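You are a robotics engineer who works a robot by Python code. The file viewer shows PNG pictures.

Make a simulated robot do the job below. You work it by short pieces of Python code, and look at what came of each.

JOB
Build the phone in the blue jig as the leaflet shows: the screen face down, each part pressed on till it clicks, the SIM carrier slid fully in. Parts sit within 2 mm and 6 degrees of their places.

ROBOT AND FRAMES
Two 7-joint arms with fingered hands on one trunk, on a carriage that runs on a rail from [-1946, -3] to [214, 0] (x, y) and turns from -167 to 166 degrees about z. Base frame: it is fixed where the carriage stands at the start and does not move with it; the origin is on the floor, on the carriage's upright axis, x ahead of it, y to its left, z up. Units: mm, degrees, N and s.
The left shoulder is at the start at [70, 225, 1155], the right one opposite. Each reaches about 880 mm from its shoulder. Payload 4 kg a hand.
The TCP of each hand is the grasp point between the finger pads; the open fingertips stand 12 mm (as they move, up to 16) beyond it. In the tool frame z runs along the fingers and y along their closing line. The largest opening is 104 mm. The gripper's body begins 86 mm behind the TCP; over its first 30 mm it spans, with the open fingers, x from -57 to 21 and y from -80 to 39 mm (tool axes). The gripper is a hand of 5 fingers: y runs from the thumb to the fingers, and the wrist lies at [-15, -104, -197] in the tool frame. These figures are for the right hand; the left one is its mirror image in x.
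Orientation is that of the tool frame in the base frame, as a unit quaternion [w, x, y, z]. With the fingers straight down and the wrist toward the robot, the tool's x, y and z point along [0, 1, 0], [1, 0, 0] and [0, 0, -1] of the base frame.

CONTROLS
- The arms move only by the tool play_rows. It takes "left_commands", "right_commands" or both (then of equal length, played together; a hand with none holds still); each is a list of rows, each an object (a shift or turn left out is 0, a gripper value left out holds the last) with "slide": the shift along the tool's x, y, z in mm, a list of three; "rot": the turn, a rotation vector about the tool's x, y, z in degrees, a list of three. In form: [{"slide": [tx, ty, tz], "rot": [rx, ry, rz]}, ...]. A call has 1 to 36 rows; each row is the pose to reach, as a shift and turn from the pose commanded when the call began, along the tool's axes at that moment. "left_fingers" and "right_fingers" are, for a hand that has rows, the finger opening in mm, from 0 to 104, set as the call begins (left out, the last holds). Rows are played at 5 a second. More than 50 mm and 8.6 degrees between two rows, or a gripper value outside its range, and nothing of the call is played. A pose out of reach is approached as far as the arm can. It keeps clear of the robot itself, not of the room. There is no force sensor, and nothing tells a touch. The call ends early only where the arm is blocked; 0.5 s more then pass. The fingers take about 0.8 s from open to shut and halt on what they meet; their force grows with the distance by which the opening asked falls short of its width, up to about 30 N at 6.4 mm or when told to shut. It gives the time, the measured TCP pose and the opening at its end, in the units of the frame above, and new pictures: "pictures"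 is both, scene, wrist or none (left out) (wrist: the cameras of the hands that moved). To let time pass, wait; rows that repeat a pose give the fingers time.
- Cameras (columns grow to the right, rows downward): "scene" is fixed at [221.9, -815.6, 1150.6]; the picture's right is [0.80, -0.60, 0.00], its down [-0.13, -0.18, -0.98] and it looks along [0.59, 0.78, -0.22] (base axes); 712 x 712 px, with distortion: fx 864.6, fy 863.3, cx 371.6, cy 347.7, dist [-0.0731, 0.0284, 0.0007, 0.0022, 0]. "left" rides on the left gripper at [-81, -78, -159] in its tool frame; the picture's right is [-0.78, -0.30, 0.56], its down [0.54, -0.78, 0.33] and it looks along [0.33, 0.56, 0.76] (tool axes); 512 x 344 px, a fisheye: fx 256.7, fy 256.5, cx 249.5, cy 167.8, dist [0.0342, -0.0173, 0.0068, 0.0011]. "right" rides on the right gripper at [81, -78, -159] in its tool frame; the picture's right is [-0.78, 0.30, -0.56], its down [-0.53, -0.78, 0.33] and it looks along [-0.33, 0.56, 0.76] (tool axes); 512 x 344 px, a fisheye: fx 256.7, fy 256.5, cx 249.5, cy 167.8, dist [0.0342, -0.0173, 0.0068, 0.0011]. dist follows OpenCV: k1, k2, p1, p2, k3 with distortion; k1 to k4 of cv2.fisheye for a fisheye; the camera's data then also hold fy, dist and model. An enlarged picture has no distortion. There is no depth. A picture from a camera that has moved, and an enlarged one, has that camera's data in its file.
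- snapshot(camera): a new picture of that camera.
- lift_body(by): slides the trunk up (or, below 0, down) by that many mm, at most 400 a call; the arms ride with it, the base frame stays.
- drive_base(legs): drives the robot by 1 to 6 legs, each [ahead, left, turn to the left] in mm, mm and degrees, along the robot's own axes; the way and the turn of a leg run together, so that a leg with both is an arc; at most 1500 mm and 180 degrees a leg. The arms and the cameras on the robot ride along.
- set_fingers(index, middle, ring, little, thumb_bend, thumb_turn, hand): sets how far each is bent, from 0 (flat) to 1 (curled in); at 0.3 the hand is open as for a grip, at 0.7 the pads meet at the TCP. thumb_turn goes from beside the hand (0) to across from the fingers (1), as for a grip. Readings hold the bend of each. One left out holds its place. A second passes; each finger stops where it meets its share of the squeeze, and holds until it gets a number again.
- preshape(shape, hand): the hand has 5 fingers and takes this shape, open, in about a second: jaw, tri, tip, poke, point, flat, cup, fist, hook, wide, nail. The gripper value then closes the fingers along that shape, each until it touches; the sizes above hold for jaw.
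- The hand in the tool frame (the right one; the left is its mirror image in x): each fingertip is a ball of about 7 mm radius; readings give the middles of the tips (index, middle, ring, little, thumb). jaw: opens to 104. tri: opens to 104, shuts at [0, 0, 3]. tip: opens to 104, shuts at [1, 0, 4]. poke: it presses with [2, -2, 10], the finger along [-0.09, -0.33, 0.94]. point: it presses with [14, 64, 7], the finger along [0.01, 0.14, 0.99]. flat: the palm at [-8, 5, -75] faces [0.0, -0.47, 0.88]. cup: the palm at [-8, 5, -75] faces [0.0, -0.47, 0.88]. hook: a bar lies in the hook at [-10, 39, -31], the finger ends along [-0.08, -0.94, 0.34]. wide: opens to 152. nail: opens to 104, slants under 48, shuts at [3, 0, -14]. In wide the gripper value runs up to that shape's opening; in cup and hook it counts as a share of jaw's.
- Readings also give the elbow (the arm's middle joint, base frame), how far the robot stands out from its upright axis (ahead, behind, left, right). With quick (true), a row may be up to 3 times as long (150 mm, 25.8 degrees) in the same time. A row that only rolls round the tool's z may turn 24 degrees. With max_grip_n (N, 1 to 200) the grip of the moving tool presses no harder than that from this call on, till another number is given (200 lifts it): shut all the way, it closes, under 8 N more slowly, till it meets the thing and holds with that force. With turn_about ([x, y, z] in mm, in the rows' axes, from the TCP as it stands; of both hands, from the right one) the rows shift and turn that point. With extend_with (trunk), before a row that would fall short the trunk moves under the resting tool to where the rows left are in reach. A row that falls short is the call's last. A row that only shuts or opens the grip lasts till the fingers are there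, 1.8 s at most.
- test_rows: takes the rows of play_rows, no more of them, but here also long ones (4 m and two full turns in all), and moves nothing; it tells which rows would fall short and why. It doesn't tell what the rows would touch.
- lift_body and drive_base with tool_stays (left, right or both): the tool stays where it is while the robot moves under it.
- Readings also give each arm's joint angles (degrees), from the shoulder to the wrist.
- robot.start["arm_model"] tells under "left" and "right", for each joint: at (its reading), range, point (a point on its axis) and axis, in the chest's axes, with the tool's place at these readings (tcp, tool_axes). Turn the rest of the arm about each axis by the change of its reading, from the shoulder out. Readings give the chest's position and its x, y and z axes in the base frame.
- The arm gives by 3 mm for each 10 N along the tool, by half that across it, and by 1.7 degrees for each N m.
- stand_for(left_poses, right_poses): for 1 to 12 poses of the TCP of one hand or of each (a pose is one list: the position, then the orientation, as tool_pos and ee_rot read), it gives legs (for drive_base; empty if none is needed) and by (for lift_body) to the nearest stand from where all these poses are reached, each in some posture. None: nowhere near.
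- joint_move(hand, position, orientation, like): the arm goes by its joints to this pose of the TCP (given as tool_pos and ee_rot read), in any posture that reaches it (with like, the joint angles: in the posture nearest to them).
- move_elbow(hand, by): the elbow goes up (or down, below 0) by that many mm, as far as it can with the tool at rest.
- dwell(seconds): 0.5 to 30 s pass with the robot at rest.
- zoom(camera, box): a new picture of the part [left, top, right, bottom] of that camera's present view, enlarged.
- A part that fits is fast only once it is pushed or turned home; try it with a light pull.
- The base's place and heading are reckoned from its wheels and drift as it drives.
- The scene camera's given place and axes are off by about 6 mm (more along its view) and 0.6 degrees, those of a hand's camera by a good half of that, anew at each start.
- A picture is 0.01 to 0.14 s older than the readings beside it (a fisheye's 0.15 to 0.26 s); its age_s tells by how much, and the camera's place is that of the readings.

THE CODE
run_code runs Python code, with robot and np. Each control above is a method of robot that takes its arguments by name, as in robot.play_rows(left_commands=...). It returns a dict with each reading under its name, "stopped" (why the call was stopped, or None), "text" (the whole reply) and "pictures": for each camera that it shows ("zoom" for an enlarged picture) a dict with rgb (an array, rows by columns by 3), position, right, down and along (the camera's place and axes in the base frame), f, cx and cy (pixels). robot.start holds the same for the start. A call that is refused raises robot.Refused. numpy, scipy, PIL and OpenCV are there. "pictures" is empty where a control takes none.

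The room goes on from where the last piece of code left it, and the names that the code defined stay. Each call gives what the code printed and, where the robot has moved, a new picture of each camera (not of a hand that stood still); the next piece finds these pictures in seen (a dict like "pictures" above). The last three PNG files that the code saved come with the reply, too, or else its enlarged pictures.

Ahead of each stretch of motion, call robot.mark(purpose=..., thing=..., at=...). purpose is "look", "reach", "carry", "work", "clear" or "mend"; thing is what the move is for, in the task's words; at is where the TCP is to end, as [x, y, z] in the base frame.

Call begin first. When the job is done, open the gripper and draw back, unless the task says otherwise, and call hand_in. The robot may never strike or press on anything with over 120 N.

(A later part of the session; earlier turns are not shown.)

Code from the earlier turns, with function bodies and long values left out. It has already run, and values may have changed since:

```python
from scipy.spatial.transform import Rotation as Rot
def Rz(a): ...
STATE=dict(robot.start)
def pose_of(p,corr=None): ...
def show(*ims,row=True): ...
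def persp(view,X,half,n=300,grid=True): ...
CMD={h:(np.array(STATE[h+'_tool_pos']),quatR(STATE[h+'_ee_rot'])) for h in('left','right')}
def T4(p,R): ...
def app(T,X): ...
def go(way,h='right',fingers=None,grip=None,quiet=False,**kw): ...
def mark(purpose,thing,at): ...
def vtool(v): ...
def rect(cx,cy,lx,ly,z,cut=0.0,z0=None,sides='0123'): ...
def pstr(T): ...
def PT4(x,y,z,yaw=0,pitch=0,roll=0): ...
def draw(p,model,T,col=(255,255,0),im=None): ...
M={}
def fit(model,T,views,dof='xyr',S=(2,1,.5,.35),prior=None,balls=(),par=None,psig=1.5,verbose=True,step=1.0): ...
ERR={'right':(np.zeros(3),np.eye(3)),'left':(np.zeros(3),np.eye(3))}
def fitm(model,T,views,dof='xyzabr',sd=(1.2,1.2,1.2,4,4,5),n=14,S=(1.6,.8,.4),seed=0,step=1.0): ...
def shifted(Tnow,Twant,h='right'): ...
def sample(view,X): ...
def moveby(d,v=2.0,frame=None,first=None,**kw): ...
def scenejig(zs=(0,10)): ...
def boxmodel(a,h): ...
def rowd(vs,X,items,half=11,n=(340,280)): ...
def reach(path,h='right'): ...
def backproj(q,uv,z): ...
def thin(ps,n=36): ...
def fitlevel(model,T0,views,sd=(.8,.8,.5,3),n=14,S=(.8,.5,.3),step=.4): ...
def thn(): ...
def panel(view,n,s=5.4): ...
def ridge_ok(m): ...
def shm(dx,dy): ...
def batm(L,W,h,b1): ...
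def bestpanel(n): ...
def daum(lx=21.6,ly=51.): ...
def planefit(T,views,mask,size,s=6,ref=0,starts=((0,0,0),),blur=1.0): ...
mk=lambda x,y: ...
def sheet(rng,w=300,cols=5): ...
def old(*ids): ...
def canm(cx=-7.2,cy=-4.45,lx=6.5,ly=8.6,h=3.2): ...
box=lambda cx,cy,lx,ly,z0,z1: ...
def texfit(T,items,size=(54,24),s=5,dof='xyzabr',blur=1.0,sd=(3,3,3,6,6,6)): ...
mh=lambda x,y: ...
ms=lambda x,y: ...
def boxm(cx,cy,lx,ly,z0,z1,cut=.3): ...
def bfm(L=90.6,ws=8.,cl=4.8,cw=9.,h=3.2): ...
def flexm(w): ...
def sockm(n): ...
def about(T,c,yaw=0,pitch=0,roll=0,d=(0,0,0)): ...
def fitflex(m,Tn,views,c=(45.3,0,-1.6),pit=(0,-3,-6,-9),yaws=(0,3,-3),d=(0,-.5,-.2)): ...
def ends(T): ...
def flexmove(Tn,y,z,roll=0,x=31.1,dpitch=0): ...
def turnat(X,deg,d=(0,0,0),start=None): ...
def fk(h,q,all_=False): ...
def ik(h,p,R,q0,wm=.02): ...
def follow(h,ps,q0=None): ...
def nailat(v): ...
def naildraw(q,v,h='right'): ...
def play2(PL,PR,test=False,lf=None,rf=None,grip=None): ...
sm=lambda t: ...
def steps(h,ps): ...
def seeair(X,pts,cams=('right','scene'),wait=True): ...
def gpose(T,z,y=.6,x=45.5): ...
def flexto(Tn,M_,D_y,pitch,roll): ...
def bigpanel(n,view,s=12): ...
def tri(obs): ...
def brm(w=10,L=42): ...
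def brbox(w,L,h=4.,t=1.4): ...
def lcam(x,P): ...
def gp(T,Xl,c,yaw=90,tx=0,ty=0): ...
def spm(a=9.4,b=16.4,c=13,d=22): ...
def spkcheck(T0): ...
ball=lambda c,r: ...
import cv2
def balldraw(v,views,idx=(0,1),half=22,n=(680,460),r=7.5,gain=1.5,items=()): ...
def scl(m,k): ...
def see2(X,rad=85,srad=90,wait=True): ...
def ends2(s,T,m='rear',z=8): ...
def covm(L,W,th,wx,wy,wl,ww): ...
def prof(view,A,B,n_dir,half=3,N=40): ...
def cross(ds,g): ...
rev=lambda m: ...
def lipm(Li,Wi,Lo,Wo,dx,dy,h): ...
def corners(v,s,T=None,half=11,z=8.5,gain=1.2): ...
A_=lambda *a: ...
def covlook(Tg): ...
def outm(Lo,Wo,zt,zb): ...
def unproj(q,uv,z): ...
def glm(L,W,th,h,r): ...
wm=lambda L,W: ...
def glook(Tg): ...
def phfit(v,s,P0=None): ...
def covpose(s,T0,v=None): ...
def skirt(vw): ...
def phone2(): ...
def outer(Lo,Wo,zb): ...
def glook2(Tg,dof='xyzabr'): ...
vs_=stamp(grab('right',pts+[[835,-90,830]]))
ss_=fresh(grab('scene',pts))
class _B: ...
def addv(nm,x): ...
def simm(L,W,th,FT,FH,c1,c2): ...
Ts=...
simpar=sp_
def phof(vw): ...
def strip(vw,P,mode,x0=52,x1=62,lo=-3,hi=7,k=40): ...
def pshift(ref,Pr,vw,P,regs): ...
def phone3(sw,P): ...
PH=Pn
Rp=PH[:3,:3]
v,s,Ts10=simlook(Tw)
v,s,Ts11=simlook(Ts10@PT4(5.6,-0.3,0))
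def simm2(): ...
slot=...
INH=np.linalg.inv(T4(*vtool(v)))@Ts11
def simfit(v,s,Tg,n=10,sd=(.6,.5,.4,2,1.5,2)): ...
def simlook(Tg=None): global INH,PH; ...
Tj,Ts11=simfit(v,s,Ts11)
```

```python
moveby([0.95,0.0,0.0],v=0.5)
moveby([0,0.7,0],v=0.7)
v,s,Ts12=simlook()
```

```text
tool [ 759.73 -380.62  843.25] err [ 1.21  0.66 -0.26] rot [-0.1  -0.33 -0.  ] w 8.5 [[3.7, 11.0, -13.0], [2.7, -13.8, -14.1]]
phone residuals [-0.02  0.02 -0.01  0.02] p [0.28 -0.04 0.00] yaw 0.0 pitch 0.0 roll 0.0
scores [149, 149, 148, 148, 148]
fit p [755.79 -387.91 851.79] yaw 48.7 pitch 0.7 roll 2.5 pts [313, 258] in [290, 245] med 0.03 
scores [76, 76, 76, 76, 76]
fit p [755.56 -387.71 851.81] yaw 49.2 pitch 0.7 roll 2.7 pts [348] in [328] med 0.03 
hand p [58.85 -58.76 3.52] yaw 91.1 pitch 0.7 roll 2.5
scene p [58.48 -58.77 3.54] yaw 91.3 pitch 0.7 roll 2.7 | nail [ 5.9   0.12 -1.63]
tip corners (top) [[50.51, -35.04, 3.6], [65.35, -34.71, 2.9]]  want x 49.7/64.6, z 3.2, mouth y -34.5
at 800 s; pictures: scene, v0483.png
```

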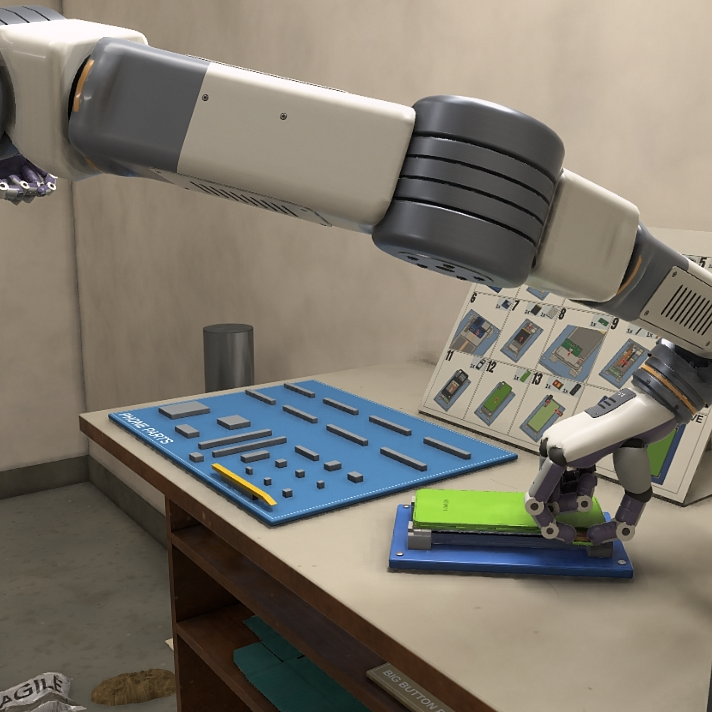

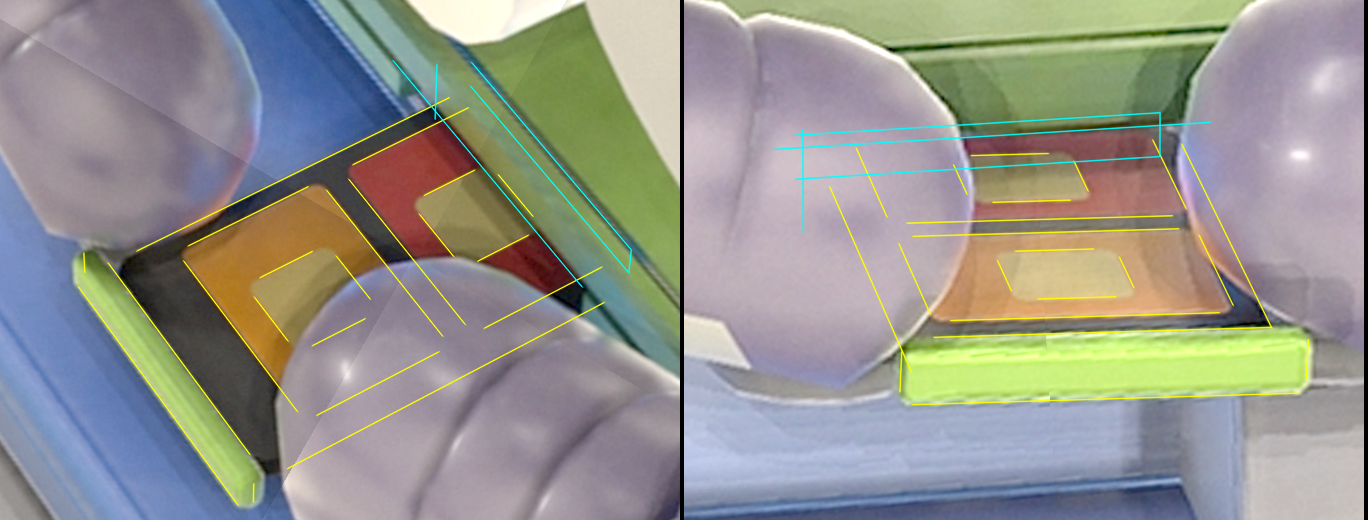

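```python
import inspect
def simlook(Tg=None,wait=True):
    global PH,INH
    v,s=see2(app(PH,[57,-48,3]),rad=34,srad=34,wait=wait)
    sw=scenejig();PH=phone3(sw,PH)
    Tj,T=simfit(v,s,T4(*vtool(v))@INH if Tg is None else Tg);INH=np.linalg.inv(T4(*vtool(v)))@Tj
    return v,s,T
v,s,T=simlook(wait=False)
print(pstr(PH))
```

```text
tool [ 759.87 -380.73  843.35] err [ 1.35  0.55 -0.16] rot [-0.11 -0.33  0.02] w 8.5 [[3.7, 11.0, -13.0], [2.7, -13.8, -14.1]]
phone residuals [-0.02  0.02 -0.02  0.02] p [0.00 0.00 0.00] yaw 0.0 pitch 0.0 roll 0.0
scores [146, 145, 145, 145, 145]
fit p [755.84 -387.80 851.77] yaw 48.8 pitch 0.7 roll 2.3 pts [314, 259] in [292, 236] med 0.04 
scores [78, 78, 78, 78, 78]
fit p [755.67 -387.65 851.78] yaw 49.3 pitch 0.7 roll 2.4 pts [350] in [329] med 0.03 
hand p [58.81 -58.65 3.50] yaw 91.1 pitch 0.7 roll 2.3
scene p [58.51 -58.65 3.52] yaw 91.4 pitch 0.7 roll 2.4 | nail [ 5.81  0.04 -1.51]
tip corners (top) [[50.5, -34.94, 3.53], [65.34, -34.58, 2.89]]  want x 49.7/64.6, z 3.2, mouth y -34.5
p [751.61 -304.90 848.27] yaw -42.1 pitch 0.0 roll 0.0
at 800 s; pictures: v0484.png
```

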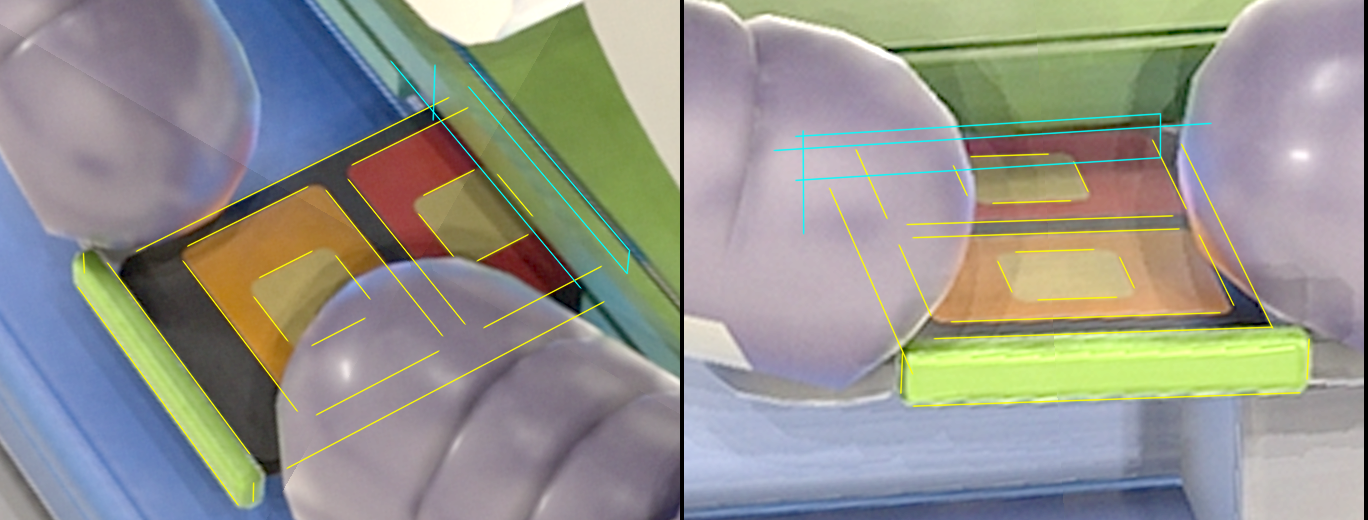

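```python
L=np.linalg.inv(PH)@T
Rw=Rz(90)@Rot.from_euler('y',0.7,degrees=True).as_matrix()
Lw=T4(np.array([57.25,-58.9,3.5]),Rw); print(pstr(Lw), app(Lw,[[23.9,7.43,0],[23.9,-7.43,0]]))
p,R=shifted(T,PH@Lw); print(PH[:3,:3].T@(p-CMD['right'][0]), np.degrees(Rot.from_matrix(R@CMD['right'][1].T).as_rotvec()))
```

```text
p [57.25 -58.90 3.50] yaw 90.0 pitch 0.7 roll 0.0 [[ 49.82 -35.     3.21]
 [ 64.68 -35.     3.21]]
[-0.75 -0.19 -0.09] [-1.6  -1.86 -1.39]
at 800 s; pictures: none, as the robot has not moved
```

```python
mark('carry','SIM carrier',p)
go([(p,R,1.0)],quiet=True,wmax=1.5)
v,s,T=simlook()
```

```text
tool [ 758.83 -380.31  843.03] err [ 0.99  0.61 -0.39] rot [ 0.06 -0.2  -0.1 ] w 8.5 [[3.8, 9.2, -14.7], [2.7, -13.8, -14.1]]
phone residuals [-0.02  0.02 -0.02  0.02] p [0.03 -0.01 0.00] yaw 0.0 pitch 0.0 roll 0.0
scores [144, 143, 142, 142, 142]
fit p [754.50 -387.34 851.83] yaw 46.6 pitch 2.1 roll 0.9 pts [294, 267] in [269, 227] med 0.04 
scores [68, 68, 68, 68, 68]
fit p [754.47 -387.30 851.84] yaw 47.3 pitch 2.1 roll 1.3 pts [322] in [307] med 0.04 
hand p [57.47 -59.20 3.56] yaw 88.9 pitch 2.1 roll 1.0
scene p [57.37 -59.19 3.58] yaw 89.4 pitch 2.1 roll 1.3 | nail [ 6.2   0.6  -1.89]
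tip corners (top) [[50.19, -35.23, 2.85], [65.04, -35.4, 2.52]]  want x 49.7/64.6, z 3.2, mouth y -34.5
at 801 s; pictures: scene, v0485.png
```

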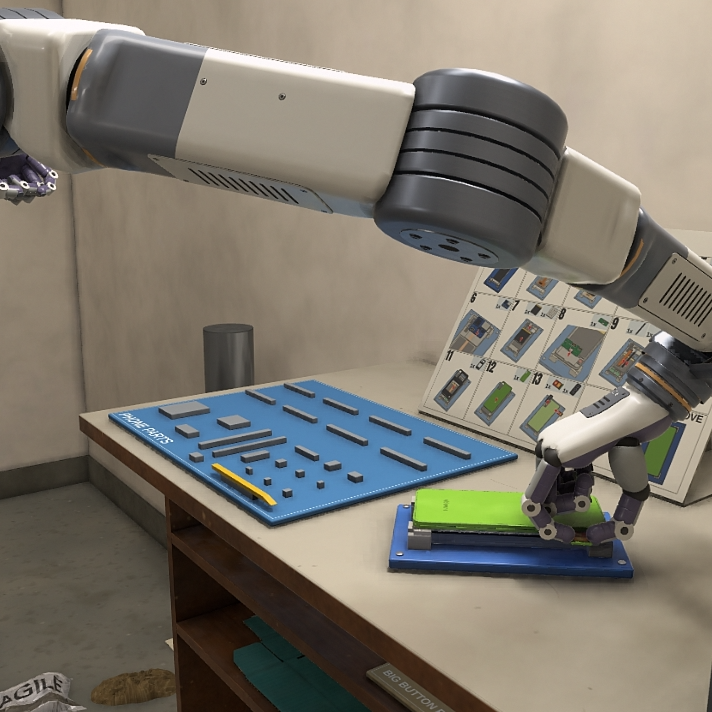

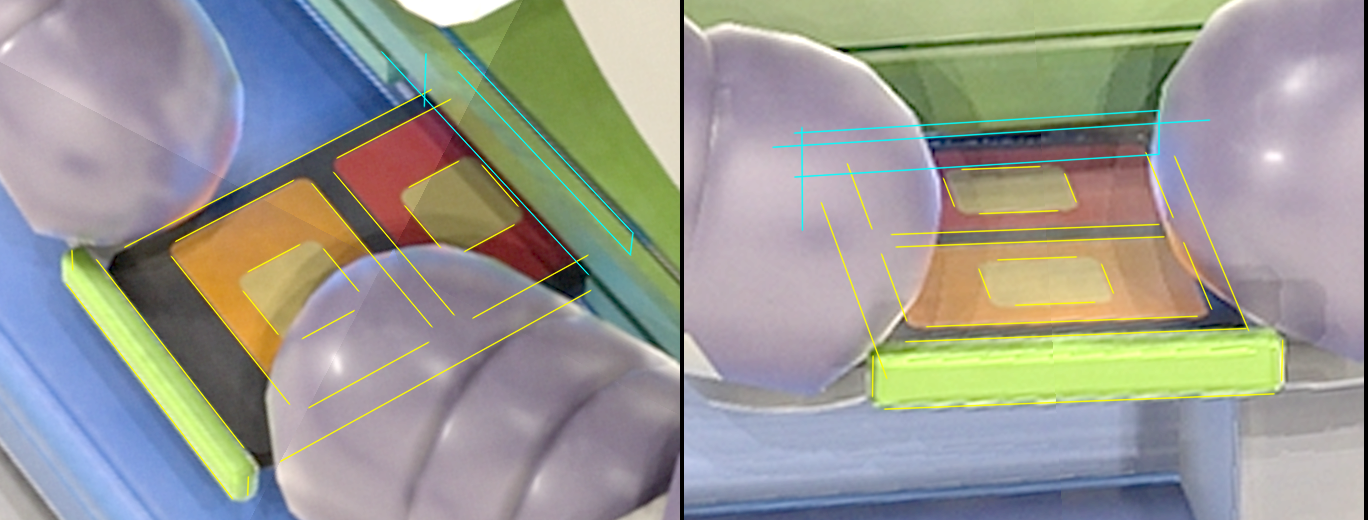

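```python
print(STATE['right_fingertips'],STATE['right_grip_width'],STATE['right_bend'])
ims=[]
for w_,half in ((v,20),(s,22)):
    q=persp(w_,app(PH,[57,-50,4]),half,(900,700));a=q['rgb'].astype(float);q['rgb']=(255*np.clip(a/np.percentile(a,99.5),0,1)**.62).astype(np.uint8);ims.append(q['rgb'])
show(*ims)
for b,r_ in v['balls']: print(app(np.linalg.inv(PH),b), app(np.linalg.inv(T),b))
```

```text
[[3.8, 9.2, -14.7], [-7.8, -2.7, -56.0], [-25.0, -4.8, -63.9], [-35.7, -6.4, -69.4], [2.7, -13.8, -14.1]] 8.5 [0.74, 0.99, 1.0, 1.0, 0.5, 1.0]
[ 47.74 -54.04  10.17] [4.8  9.82 6.56]
[ 70.5  -51.31   7.9 ] [  7.86 -12.95   4.91]
at 801 s; pictures: v0486.png
```

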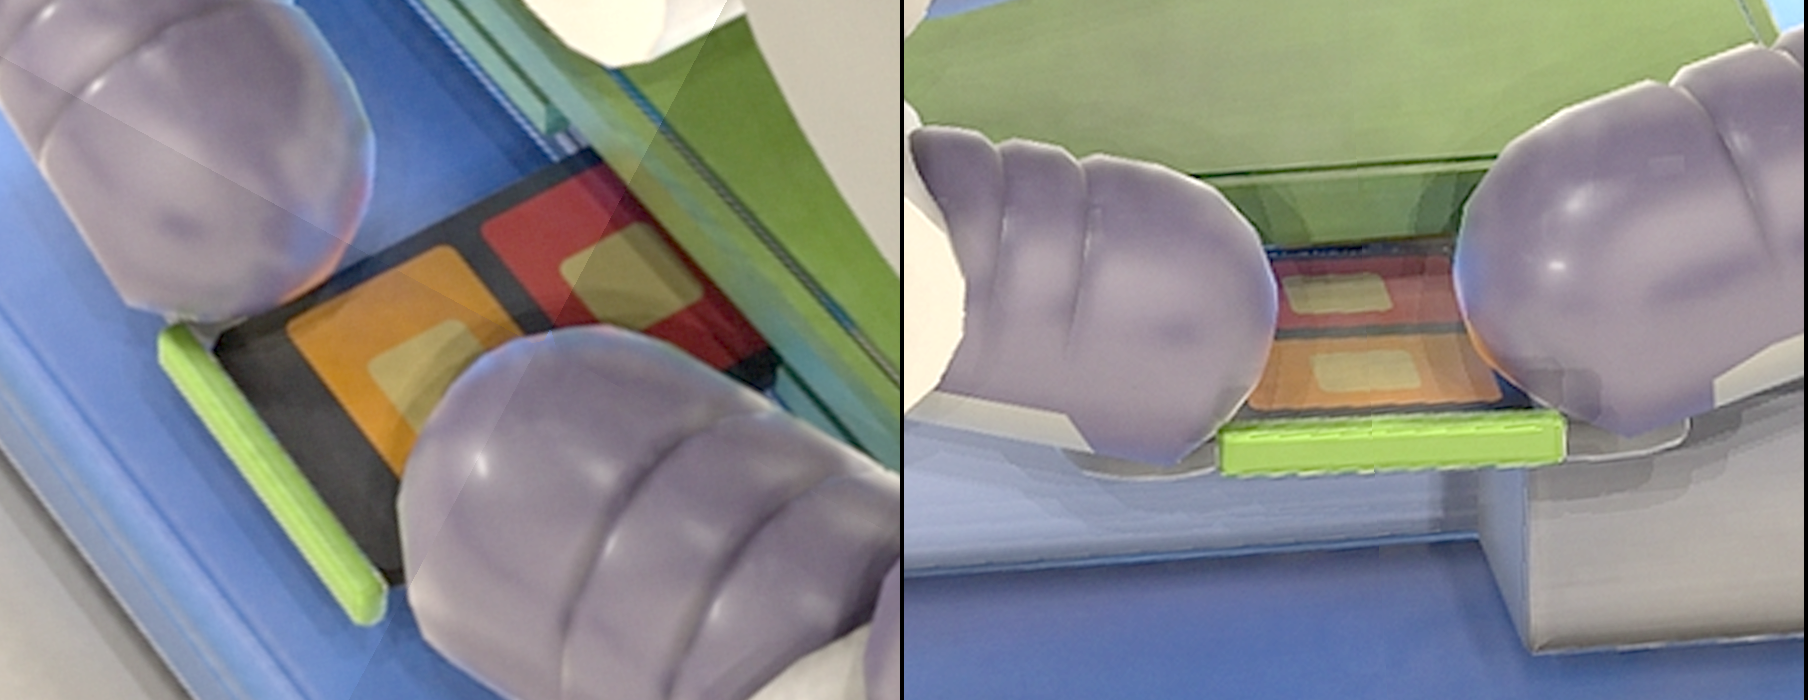

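```python
Lw=PT4(57.15,-59.0,3.45,90,0.5,0)
p,R=shifted(T,PH@Lw); print(PH[:3,:3].T@(p-CMD['right'][0]), np.degrees(Rot.from_matrix(R@CMD['right'][1].T).as_rotvec()))
mark('carry','SIM carrier',p)
go([(p,R,1.0)],quiet=True,wmax=1.5)
v,s,T=simlook()
```

```text
[-0.11  0.41  0.04] [ 0.36 -2.04  0.63]
tool [ 758.78 -379.85  843.85] err [0.74 0.69 0.39] rot [-0.08  0.12 -0.01] w 8.5 [[3.8, 9.2, -14.7], [2.7, -13.8, -14.1]]
phone residuals [-0.03  0.03 -0.02  0.01] p [0.01 0.04 0.00] yaw 0.0 pitch 0.0 roll 0.0
scores [139, 139, 139, 139, 139]
fit p [754.29 -387.29 852.52] yaw 47.3 pitch 1.0 roll 0.1 pts [289, 251] in [259, 225] med 0.03 
scores [69, 69, 69, 69, 69]
fit p [753.95 -386.98 852.53] yaw 47.9 pitch 1.2 roll 0.2 pts [313] in [287] med 0.03 
hand p [57.22 -59.35 4.25] yaw 89.4 pitch 1.0 roll 0.1
scene p [56.75 -59.35 4.26] yaw 90.0 pitch 1.2 roll 0.2 | nail [ 6.27  0.64 -1.8 ]
tip corners (top) [[49.33, -35.45, 3.79], [64.19, -35.45, 3.73]]  want x 49.7/64.6, z 3.2, mouth y -34.5
at 803 s; pictures: scene, v0487.png
```

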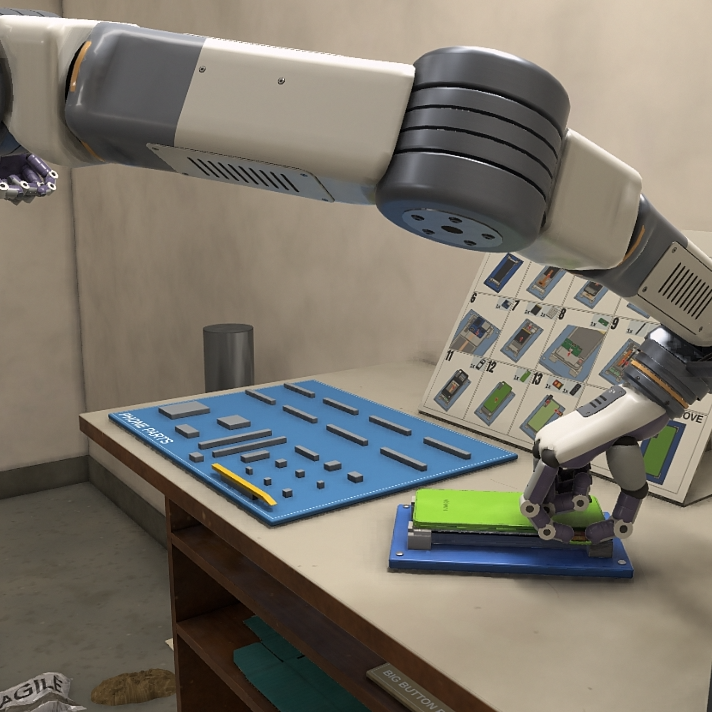

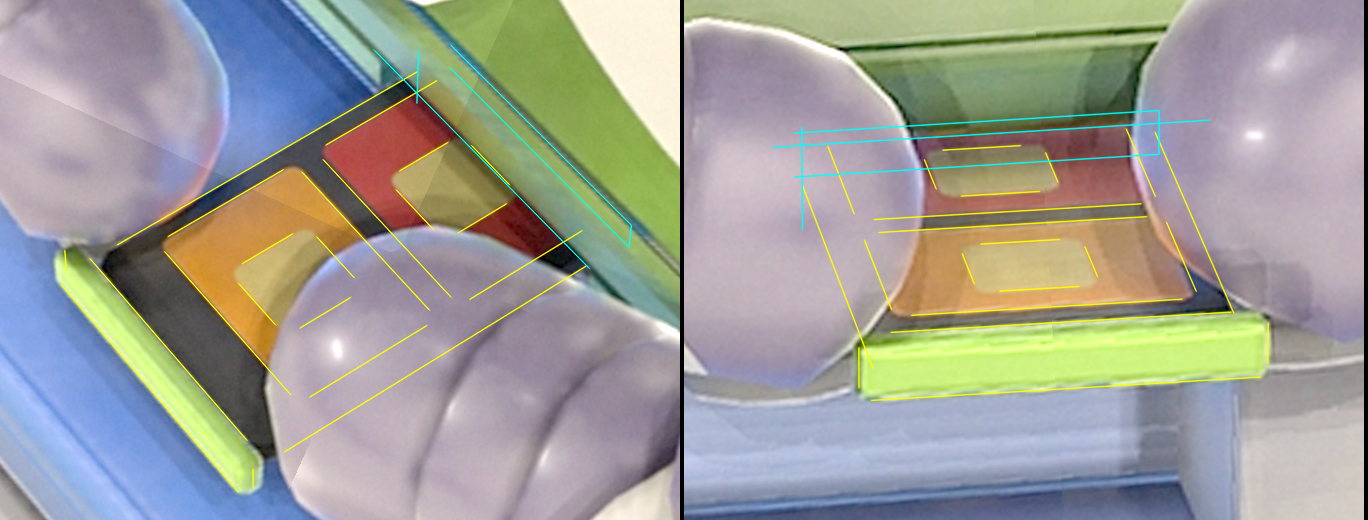

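```python
mark('carry','SIM carrier',CMD['right'][0]+PH[:3,:3]@[0.15,0.6,-0.5])
moveby([0.15,0.6,-0.5],v=1.0)
v,s,T=simlook()
```

```text
tool [ 758.82 -379.58  842.56] err [ 0.27  0.61 -0.4 ] rot [-0.05  0.13  0.01] w 8.4 [[3.0, 10.2, -13.8], [2.7, -13.8, -14.1]]
phone residuals [-0.03  0.03 -0.02  0.02] p [0.00 -0.00 0.00] yaw 0.0 pitch 0.0 roll 0.0
scores [144, 144, 144, 144, 144]
fit p [754.20 -386.56 850.94] yaw 45.8 pitch -0.1 roll -0.0 pts [298, 265] in [285, 237] med 0.03 
scores [75, 74, 74, 74, 74]
fit p [754.04 -386.41 850.94] yaw 46.4 pitch -0.0 roll 0.2 pts [335] in [329] med 0.03 
hand p [56.71 -58.86 2.67] yaw 88.0 pitch -0.1 roll -0.0
scene p [56.44 -58.85 2.67] yaw 88.5 pitch -0.0 roll 0.2 | nail [ 5.93  0.48 -1.65]
tip corners (top) [[49.62, -34.77, 2.71], [64.48, -35.15, 2.67]]  want x 49.7/64.6, z 3.2, mouth y -34.5
at 804 s; pictures: scene, v0488.png
```

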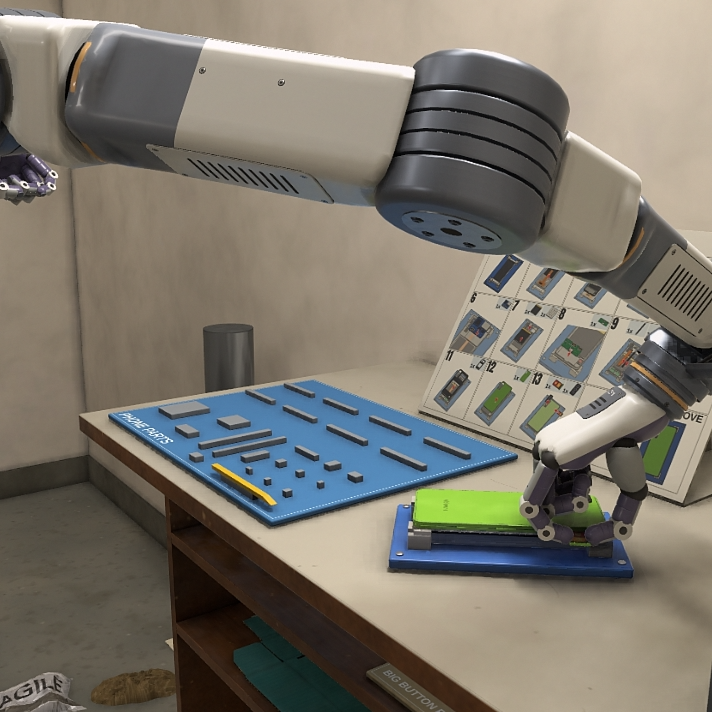

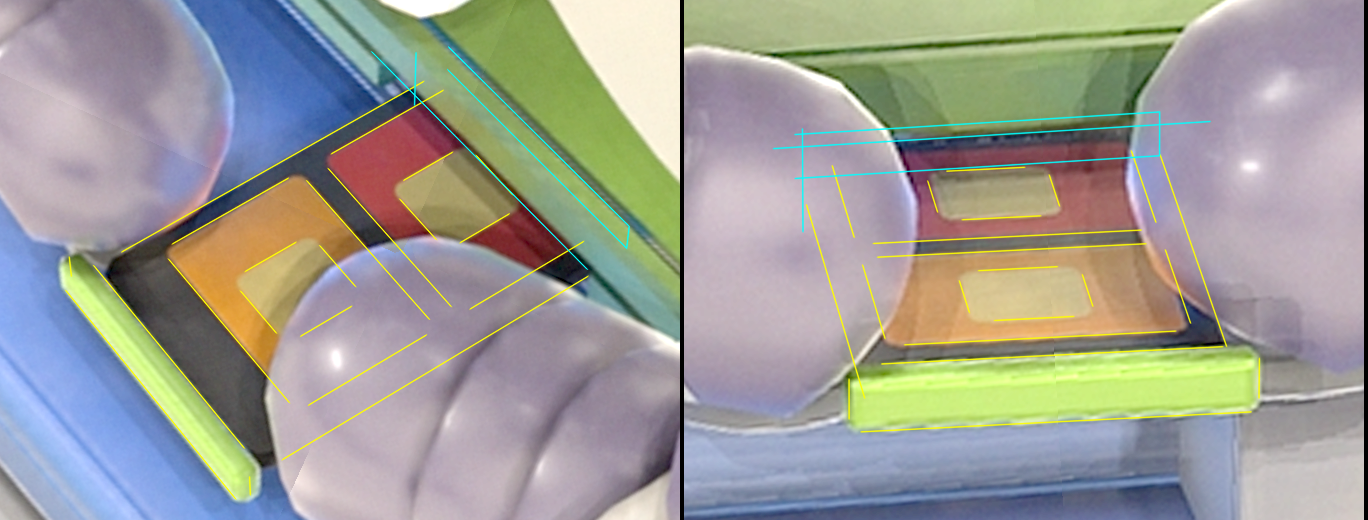

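```python
d=[0.0,1.8,0.2]
mark('work','SIM carrier',CMD['right'][0]+PH[:3,:3]@d)
moveby(d,v=0.45)
v,s,T=simlook()
```

```text
tool [ 760.66 -378.95  843.44] err [ 0.91 -0.08  0.28] rot [-0.03  0.12  0.02] w 8.4 [[3.0, 10.2, -13.8], [2.7, -13.8, -14.1]]
phone residuals [-0.05  0.05 -0.02 -0.  ] p [0.01 0.14 0.00] yaw 0.0 pitch 0.0 roll 0.0
scores [138, 138, 138, 137, 123]
fit p [756.08 -386.46 852.36] yaw 46.7 pitch 2.9 roll 0.0 pts [266, 270] in [245, 239] med 0.04 
scores [72, 72, 72, 72, 72]
fit p [755.78 -386.17 852.37] yaw 47.2 pitch 3.1 roll 0.2 pts [340] in [314] med 0.04 
hand p [58.06 -57.66 4.09] yaw 89.1 pitch 2.9 roll 0.1
scene p [57.56 -57.65 4.10] yaw 89.3 pitch 3.1 roll 0.2 | nail [ 6.46  0.8  -1.85]
tip corners (top) [[50.43, -33.69, 2.85], [65.29, -33.88, 2.8]]  want x 49.7/64.6, z 3.2, mouth y -34.5
at 805 s; pictures: scene, v0489.png
```

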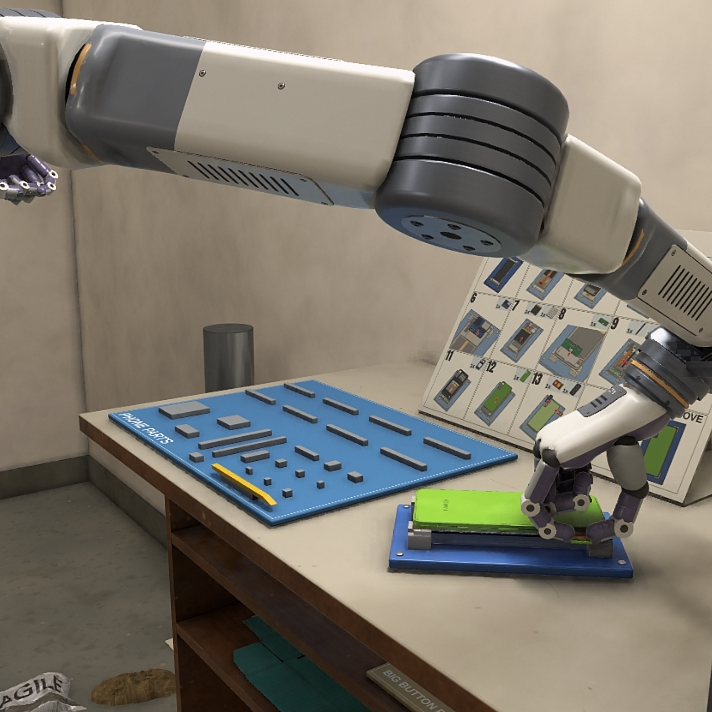

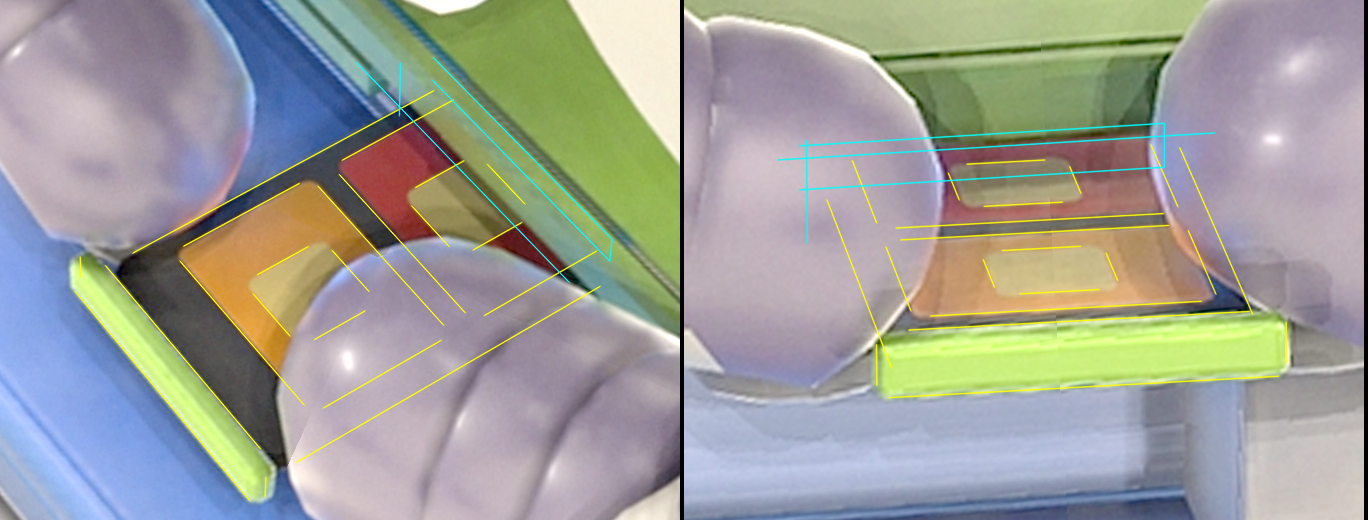

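```python
X=app(PH,[57,-33,2.5]);ims=[]
for k in ['SJ10','sr','sk','SR2','sa','SCOV','s2','sw']:
    w_=globals()[k]
    try:
        q=persp(w_,X,14,(640,300));a=q['rgb'].astype(float);q['rgb']=(255*np.clip(a/np.percentile(a,99.5),0,1)**.55).astype(np.uint8)
        im=q['rgb'].copy();cv2.putText(im,k,(5,20),0,.7,(255,255,0),2);ims.append(im)
    except Exception as e: print(k,e)
rows=[np.hstack(ims[i:i+2]) for i in range(0,len(ims)-1,2)]
show(np.vstack(rows))
```

```text
at 805 s; pictures: v0490.png
```

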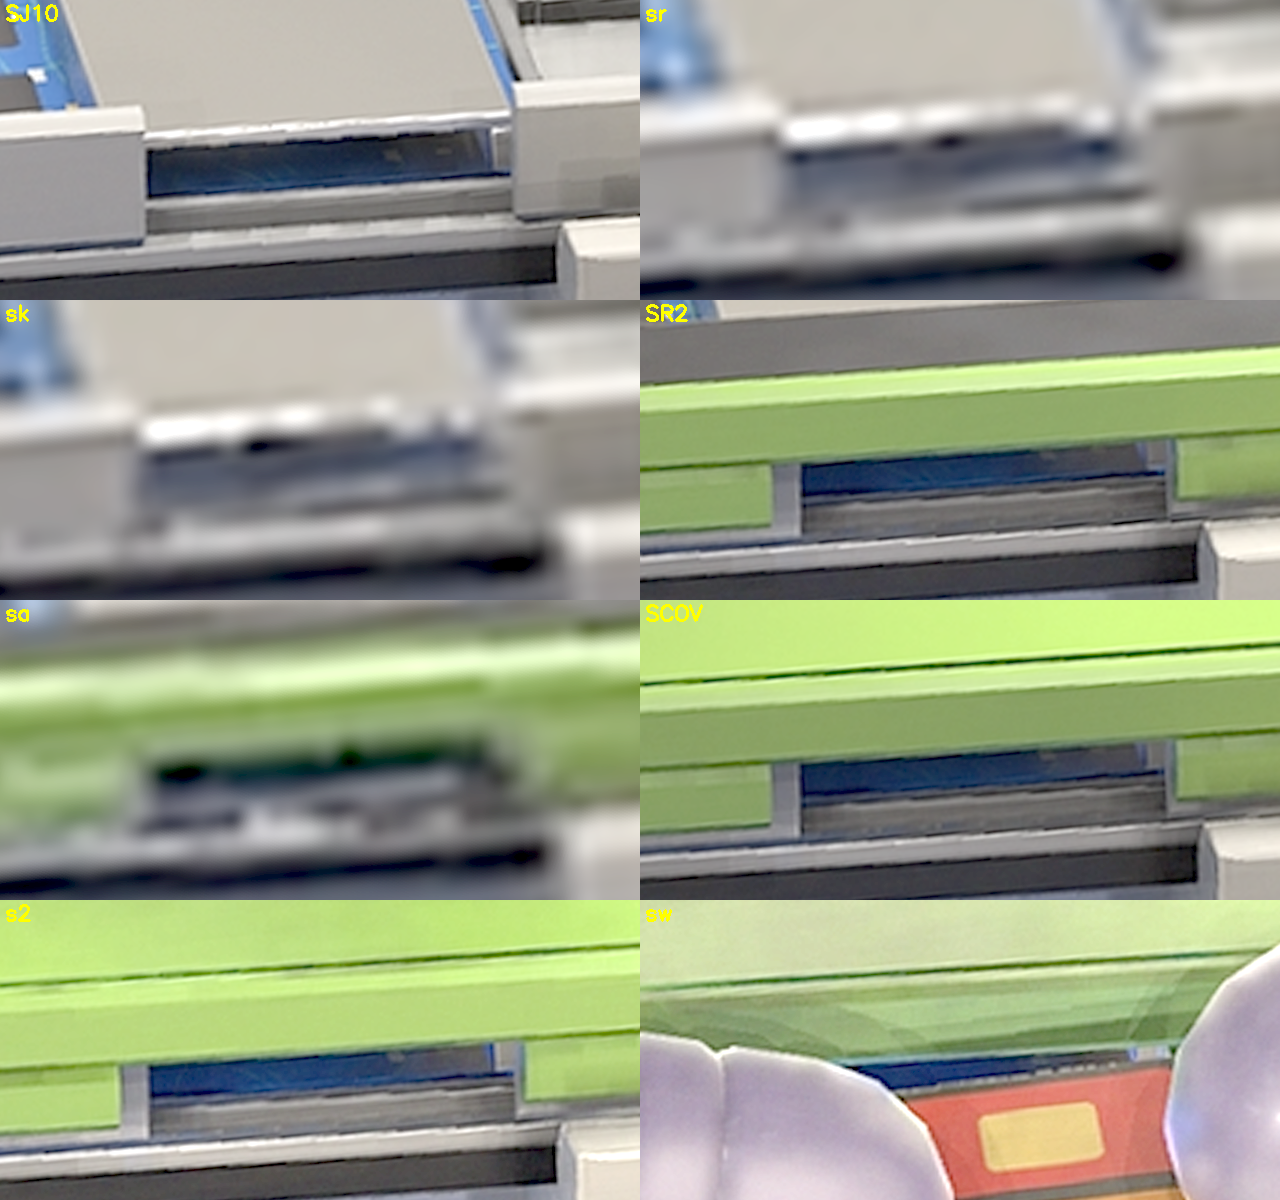

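```python
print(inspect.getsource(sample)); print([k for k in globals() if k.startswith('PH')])
def orthoph(w_,cx,cy,z,hx,hy,ppm=28,P=None):
    P=PH if P is None else P
    xs=np.arange(-hx,hx,1/ppm)+cx;ys=cy-np.arange(-hy,hy,1/ppm)
    Xg,Yg=np.meshgrid(xs,ys);Pt=np.stack([Xg,Yg,np.full_like(Xg,z)],-1)@P[:3,:3].T+P[:3,3]
    a=sample(w_,Pt).astype(float);im=(255*np.clip(a/np.percentile(a,99.5),0,1)**.7).astype(np.uint8).copy()
    for x in range(int(np.ceil(cx-hx)),int(cx+hx)+1):
        if x%2==0: u=int((x-cx+hx)*ppm);cv2.line(im,(u,0),(u,8),(255,255,0),1);cv2.putText(im,str(x),(u-8,20),0,.35,(255,255,0),1)
    for y in range(int(np.ceil(cy-hy)),int(cy+hy)+1):
        w=int((cy+hy-y)*ppm);cv2.line(im,(0,w),(8,w),(255,255,0),1);cv2.putText(im,str(y),(10,w+4),0,.35,(255,255,0),1)
    return im
ims=[]
for k in ['vj','vf','VO','vk','v2','vp','vr','v0','v1','v0_']:
    w_=globals()[k];Rc,tc=pose_of(w_['raw']);c=app(np.linalg.inv(PH),tc)
    im=orthoph(w_,57,-34,1.3,12,5.5);cv2.putText(im,k+str(c.round(0)),(40,im.shape[0]-10),0,.6,(255,0,0),2);ims.append(im)
show(np.vstack([np.hstack(ims[i:i+2]) for i in range(0,10,2)]))
```

```text
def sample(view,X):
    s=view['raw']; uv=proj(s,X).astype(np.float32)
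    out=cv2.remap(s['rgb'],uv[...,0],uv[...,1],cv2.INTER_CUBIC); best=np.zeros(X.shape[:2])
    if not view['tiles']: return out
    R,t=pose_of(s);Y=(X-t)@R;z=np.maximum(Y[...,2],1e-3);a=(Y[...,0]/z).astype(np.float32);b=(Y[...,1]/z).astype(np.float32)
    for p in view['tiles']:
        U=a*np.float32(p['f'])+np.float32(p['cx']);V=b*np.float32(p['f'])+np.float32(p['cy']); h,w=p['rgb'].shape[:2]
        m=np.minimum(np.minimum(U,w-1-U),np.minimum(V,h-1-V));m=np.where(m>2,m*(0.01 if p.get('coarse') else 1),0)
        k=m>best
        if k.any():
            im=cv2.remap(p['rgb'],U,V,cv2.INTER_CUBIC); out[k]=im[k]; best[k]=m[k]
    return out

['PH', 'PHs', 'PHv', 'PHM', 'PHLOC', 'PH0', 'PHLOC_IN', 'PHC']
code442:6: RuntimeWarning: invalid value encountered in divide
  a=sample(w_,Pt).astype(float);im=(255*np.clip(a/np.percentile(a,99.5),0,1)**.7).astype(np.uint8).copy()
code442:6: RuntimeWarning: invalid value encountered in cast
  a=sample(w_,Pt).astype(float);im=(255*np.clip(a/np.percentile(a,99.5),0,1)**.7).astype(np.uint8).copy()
at 805 s; pictures: v0491.png
```

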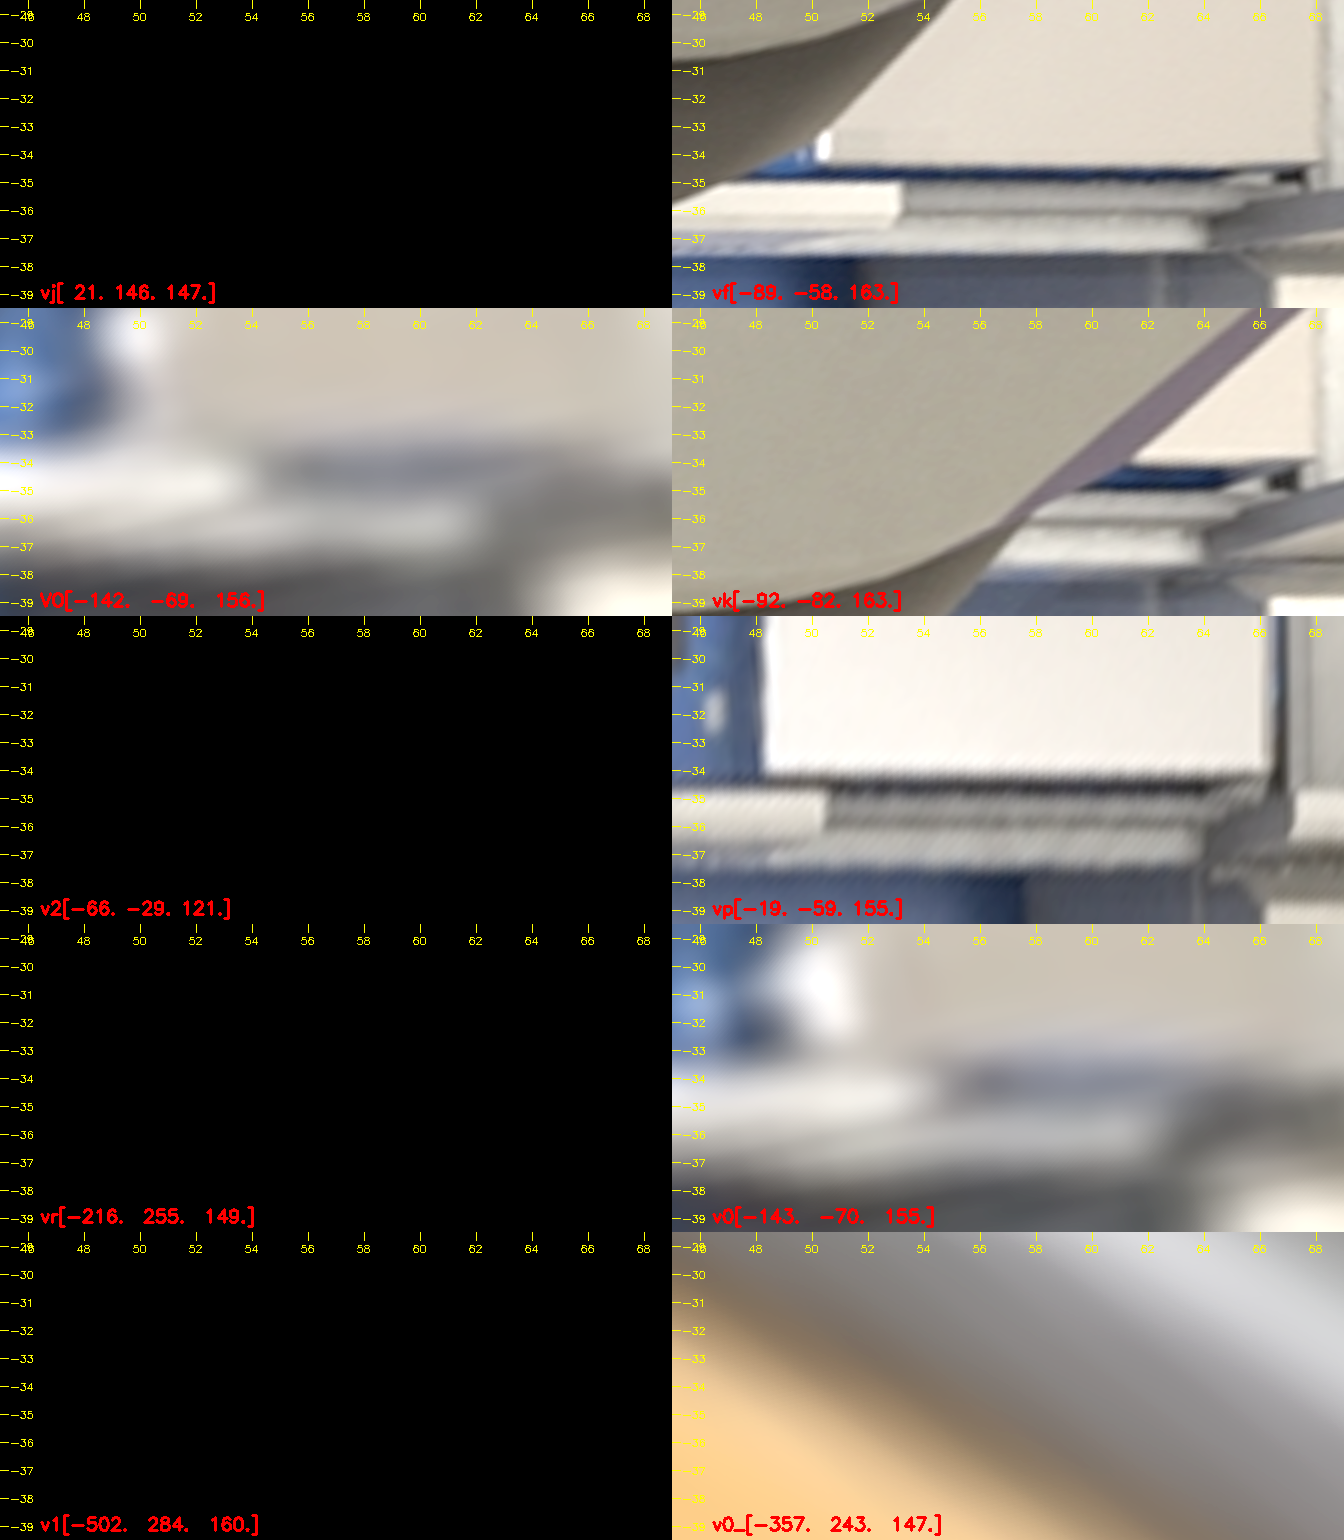

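```python
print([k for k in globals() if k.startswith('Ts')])
ims=[]
for k in ['vw','sw']:
    w_=globals()[k]
    q=persp(w_,app(PH,[57,-44,2.5]),15,(900,640));a=q['rgb'].astype(float);q['rgb']=(255*np.clip(a/np.percentile(a,99.5),0,1)**.55).astype(np.uint8)
    draw(q,slot,PH,(0,255,255));ims.append(q['rgb'])
ims2=[]
for w_ in [v,s]:
    q=persp(w_,app(PH,[57,-38,2.5]),13,(900,640));a=q['rgb'].astype(float);q['rgb']=(255*np.clip(a/np.percentile(a,99.5),0,1)**.5).astype(np.uint8)
    ims2.append(q['rgb'])
show(np.vstack([np.hstack(ims),np.hstack(ims2)]))
```

```text
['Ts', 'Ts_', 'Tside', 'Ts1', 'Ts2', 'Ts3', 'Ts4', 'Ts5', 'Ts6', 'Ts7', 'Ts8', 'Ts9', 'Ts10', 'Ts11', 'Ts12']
at 805 s; pictures: v0492.png
```

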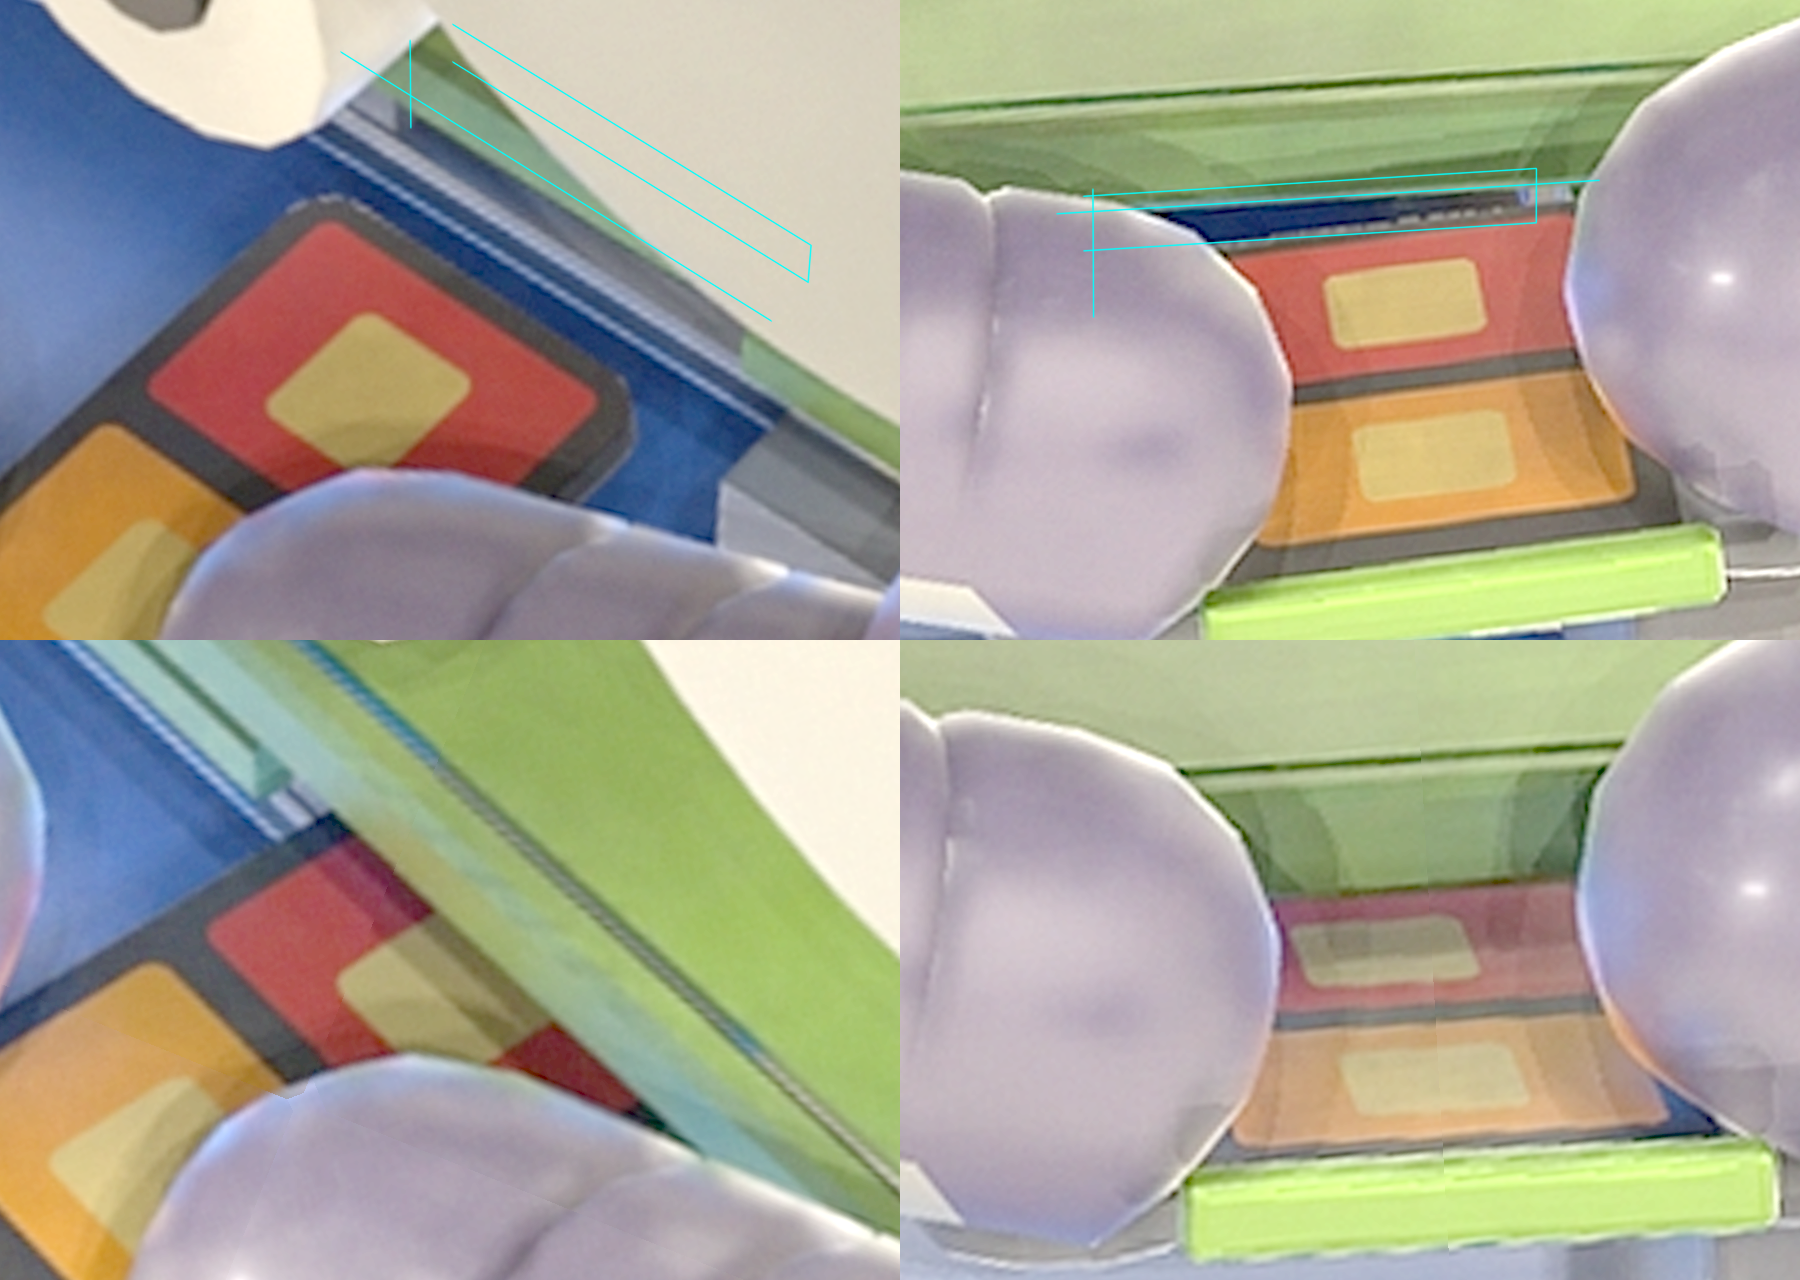

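```python
d=[-0.25,2.0,-0.2]
mark('work','SIM carrier',CMD['right'][0]+PH[:3,:3]@d)
p,R=CMD['right'];Rp=PH[:3,:3]
go([(p+Rp@[-0.25,0.3,-0.15],R,.5),(p+Rp@d,R,.6)],quiet=True)
v,s,T=simlook()
print(Rp.T@ERR['right'][0])
```

```text
tool [ 761.67 -377.11  843.03] err [0.77 0.1  0.07] rot [-0.02  0.11  0.01] w 8.4 [[3.0, 10.2, -13.8], [2.7, -13.8, -14.1]]
phone residuals [-0.05  0.05 -0.01  0.01] p [-0.00 -0.00 0.00] yaw 0.0 pitch 0.0 roll 0.0
scores [140, 140, 140, 140, 140]
fit p [757.01 -384.39 851.97] yaw 48.6 pitch 2.3 roll 0.0 pts [264, 281] in [244, 251] med 0.04 
scores [71, 71, 70, 70, 70]
fit p [757.02 -384.40 851.97] yaw 48.7 pitch 2.3 roll -0.2 pts [339] in [297] med 0.04 
hand p [57.28 -55.50 3.70] yaw 90.8 pitch 2.3 roll 0.0
scene p [57.30 -55.50 3.70] yaw 90.8 pitch 2.3 roll -0.2 | nail [ 6.5   1.1  -2.51]
tip corners (top) [[49.54, -31.73, 2.72], [64.4, -31.52, 2.77]]  want x 49.7/64.6, z 3.2, mouth y -34.5
[-0.39  0.72 -0.58]
at 807 s; pictures: scene, v0493.png
```

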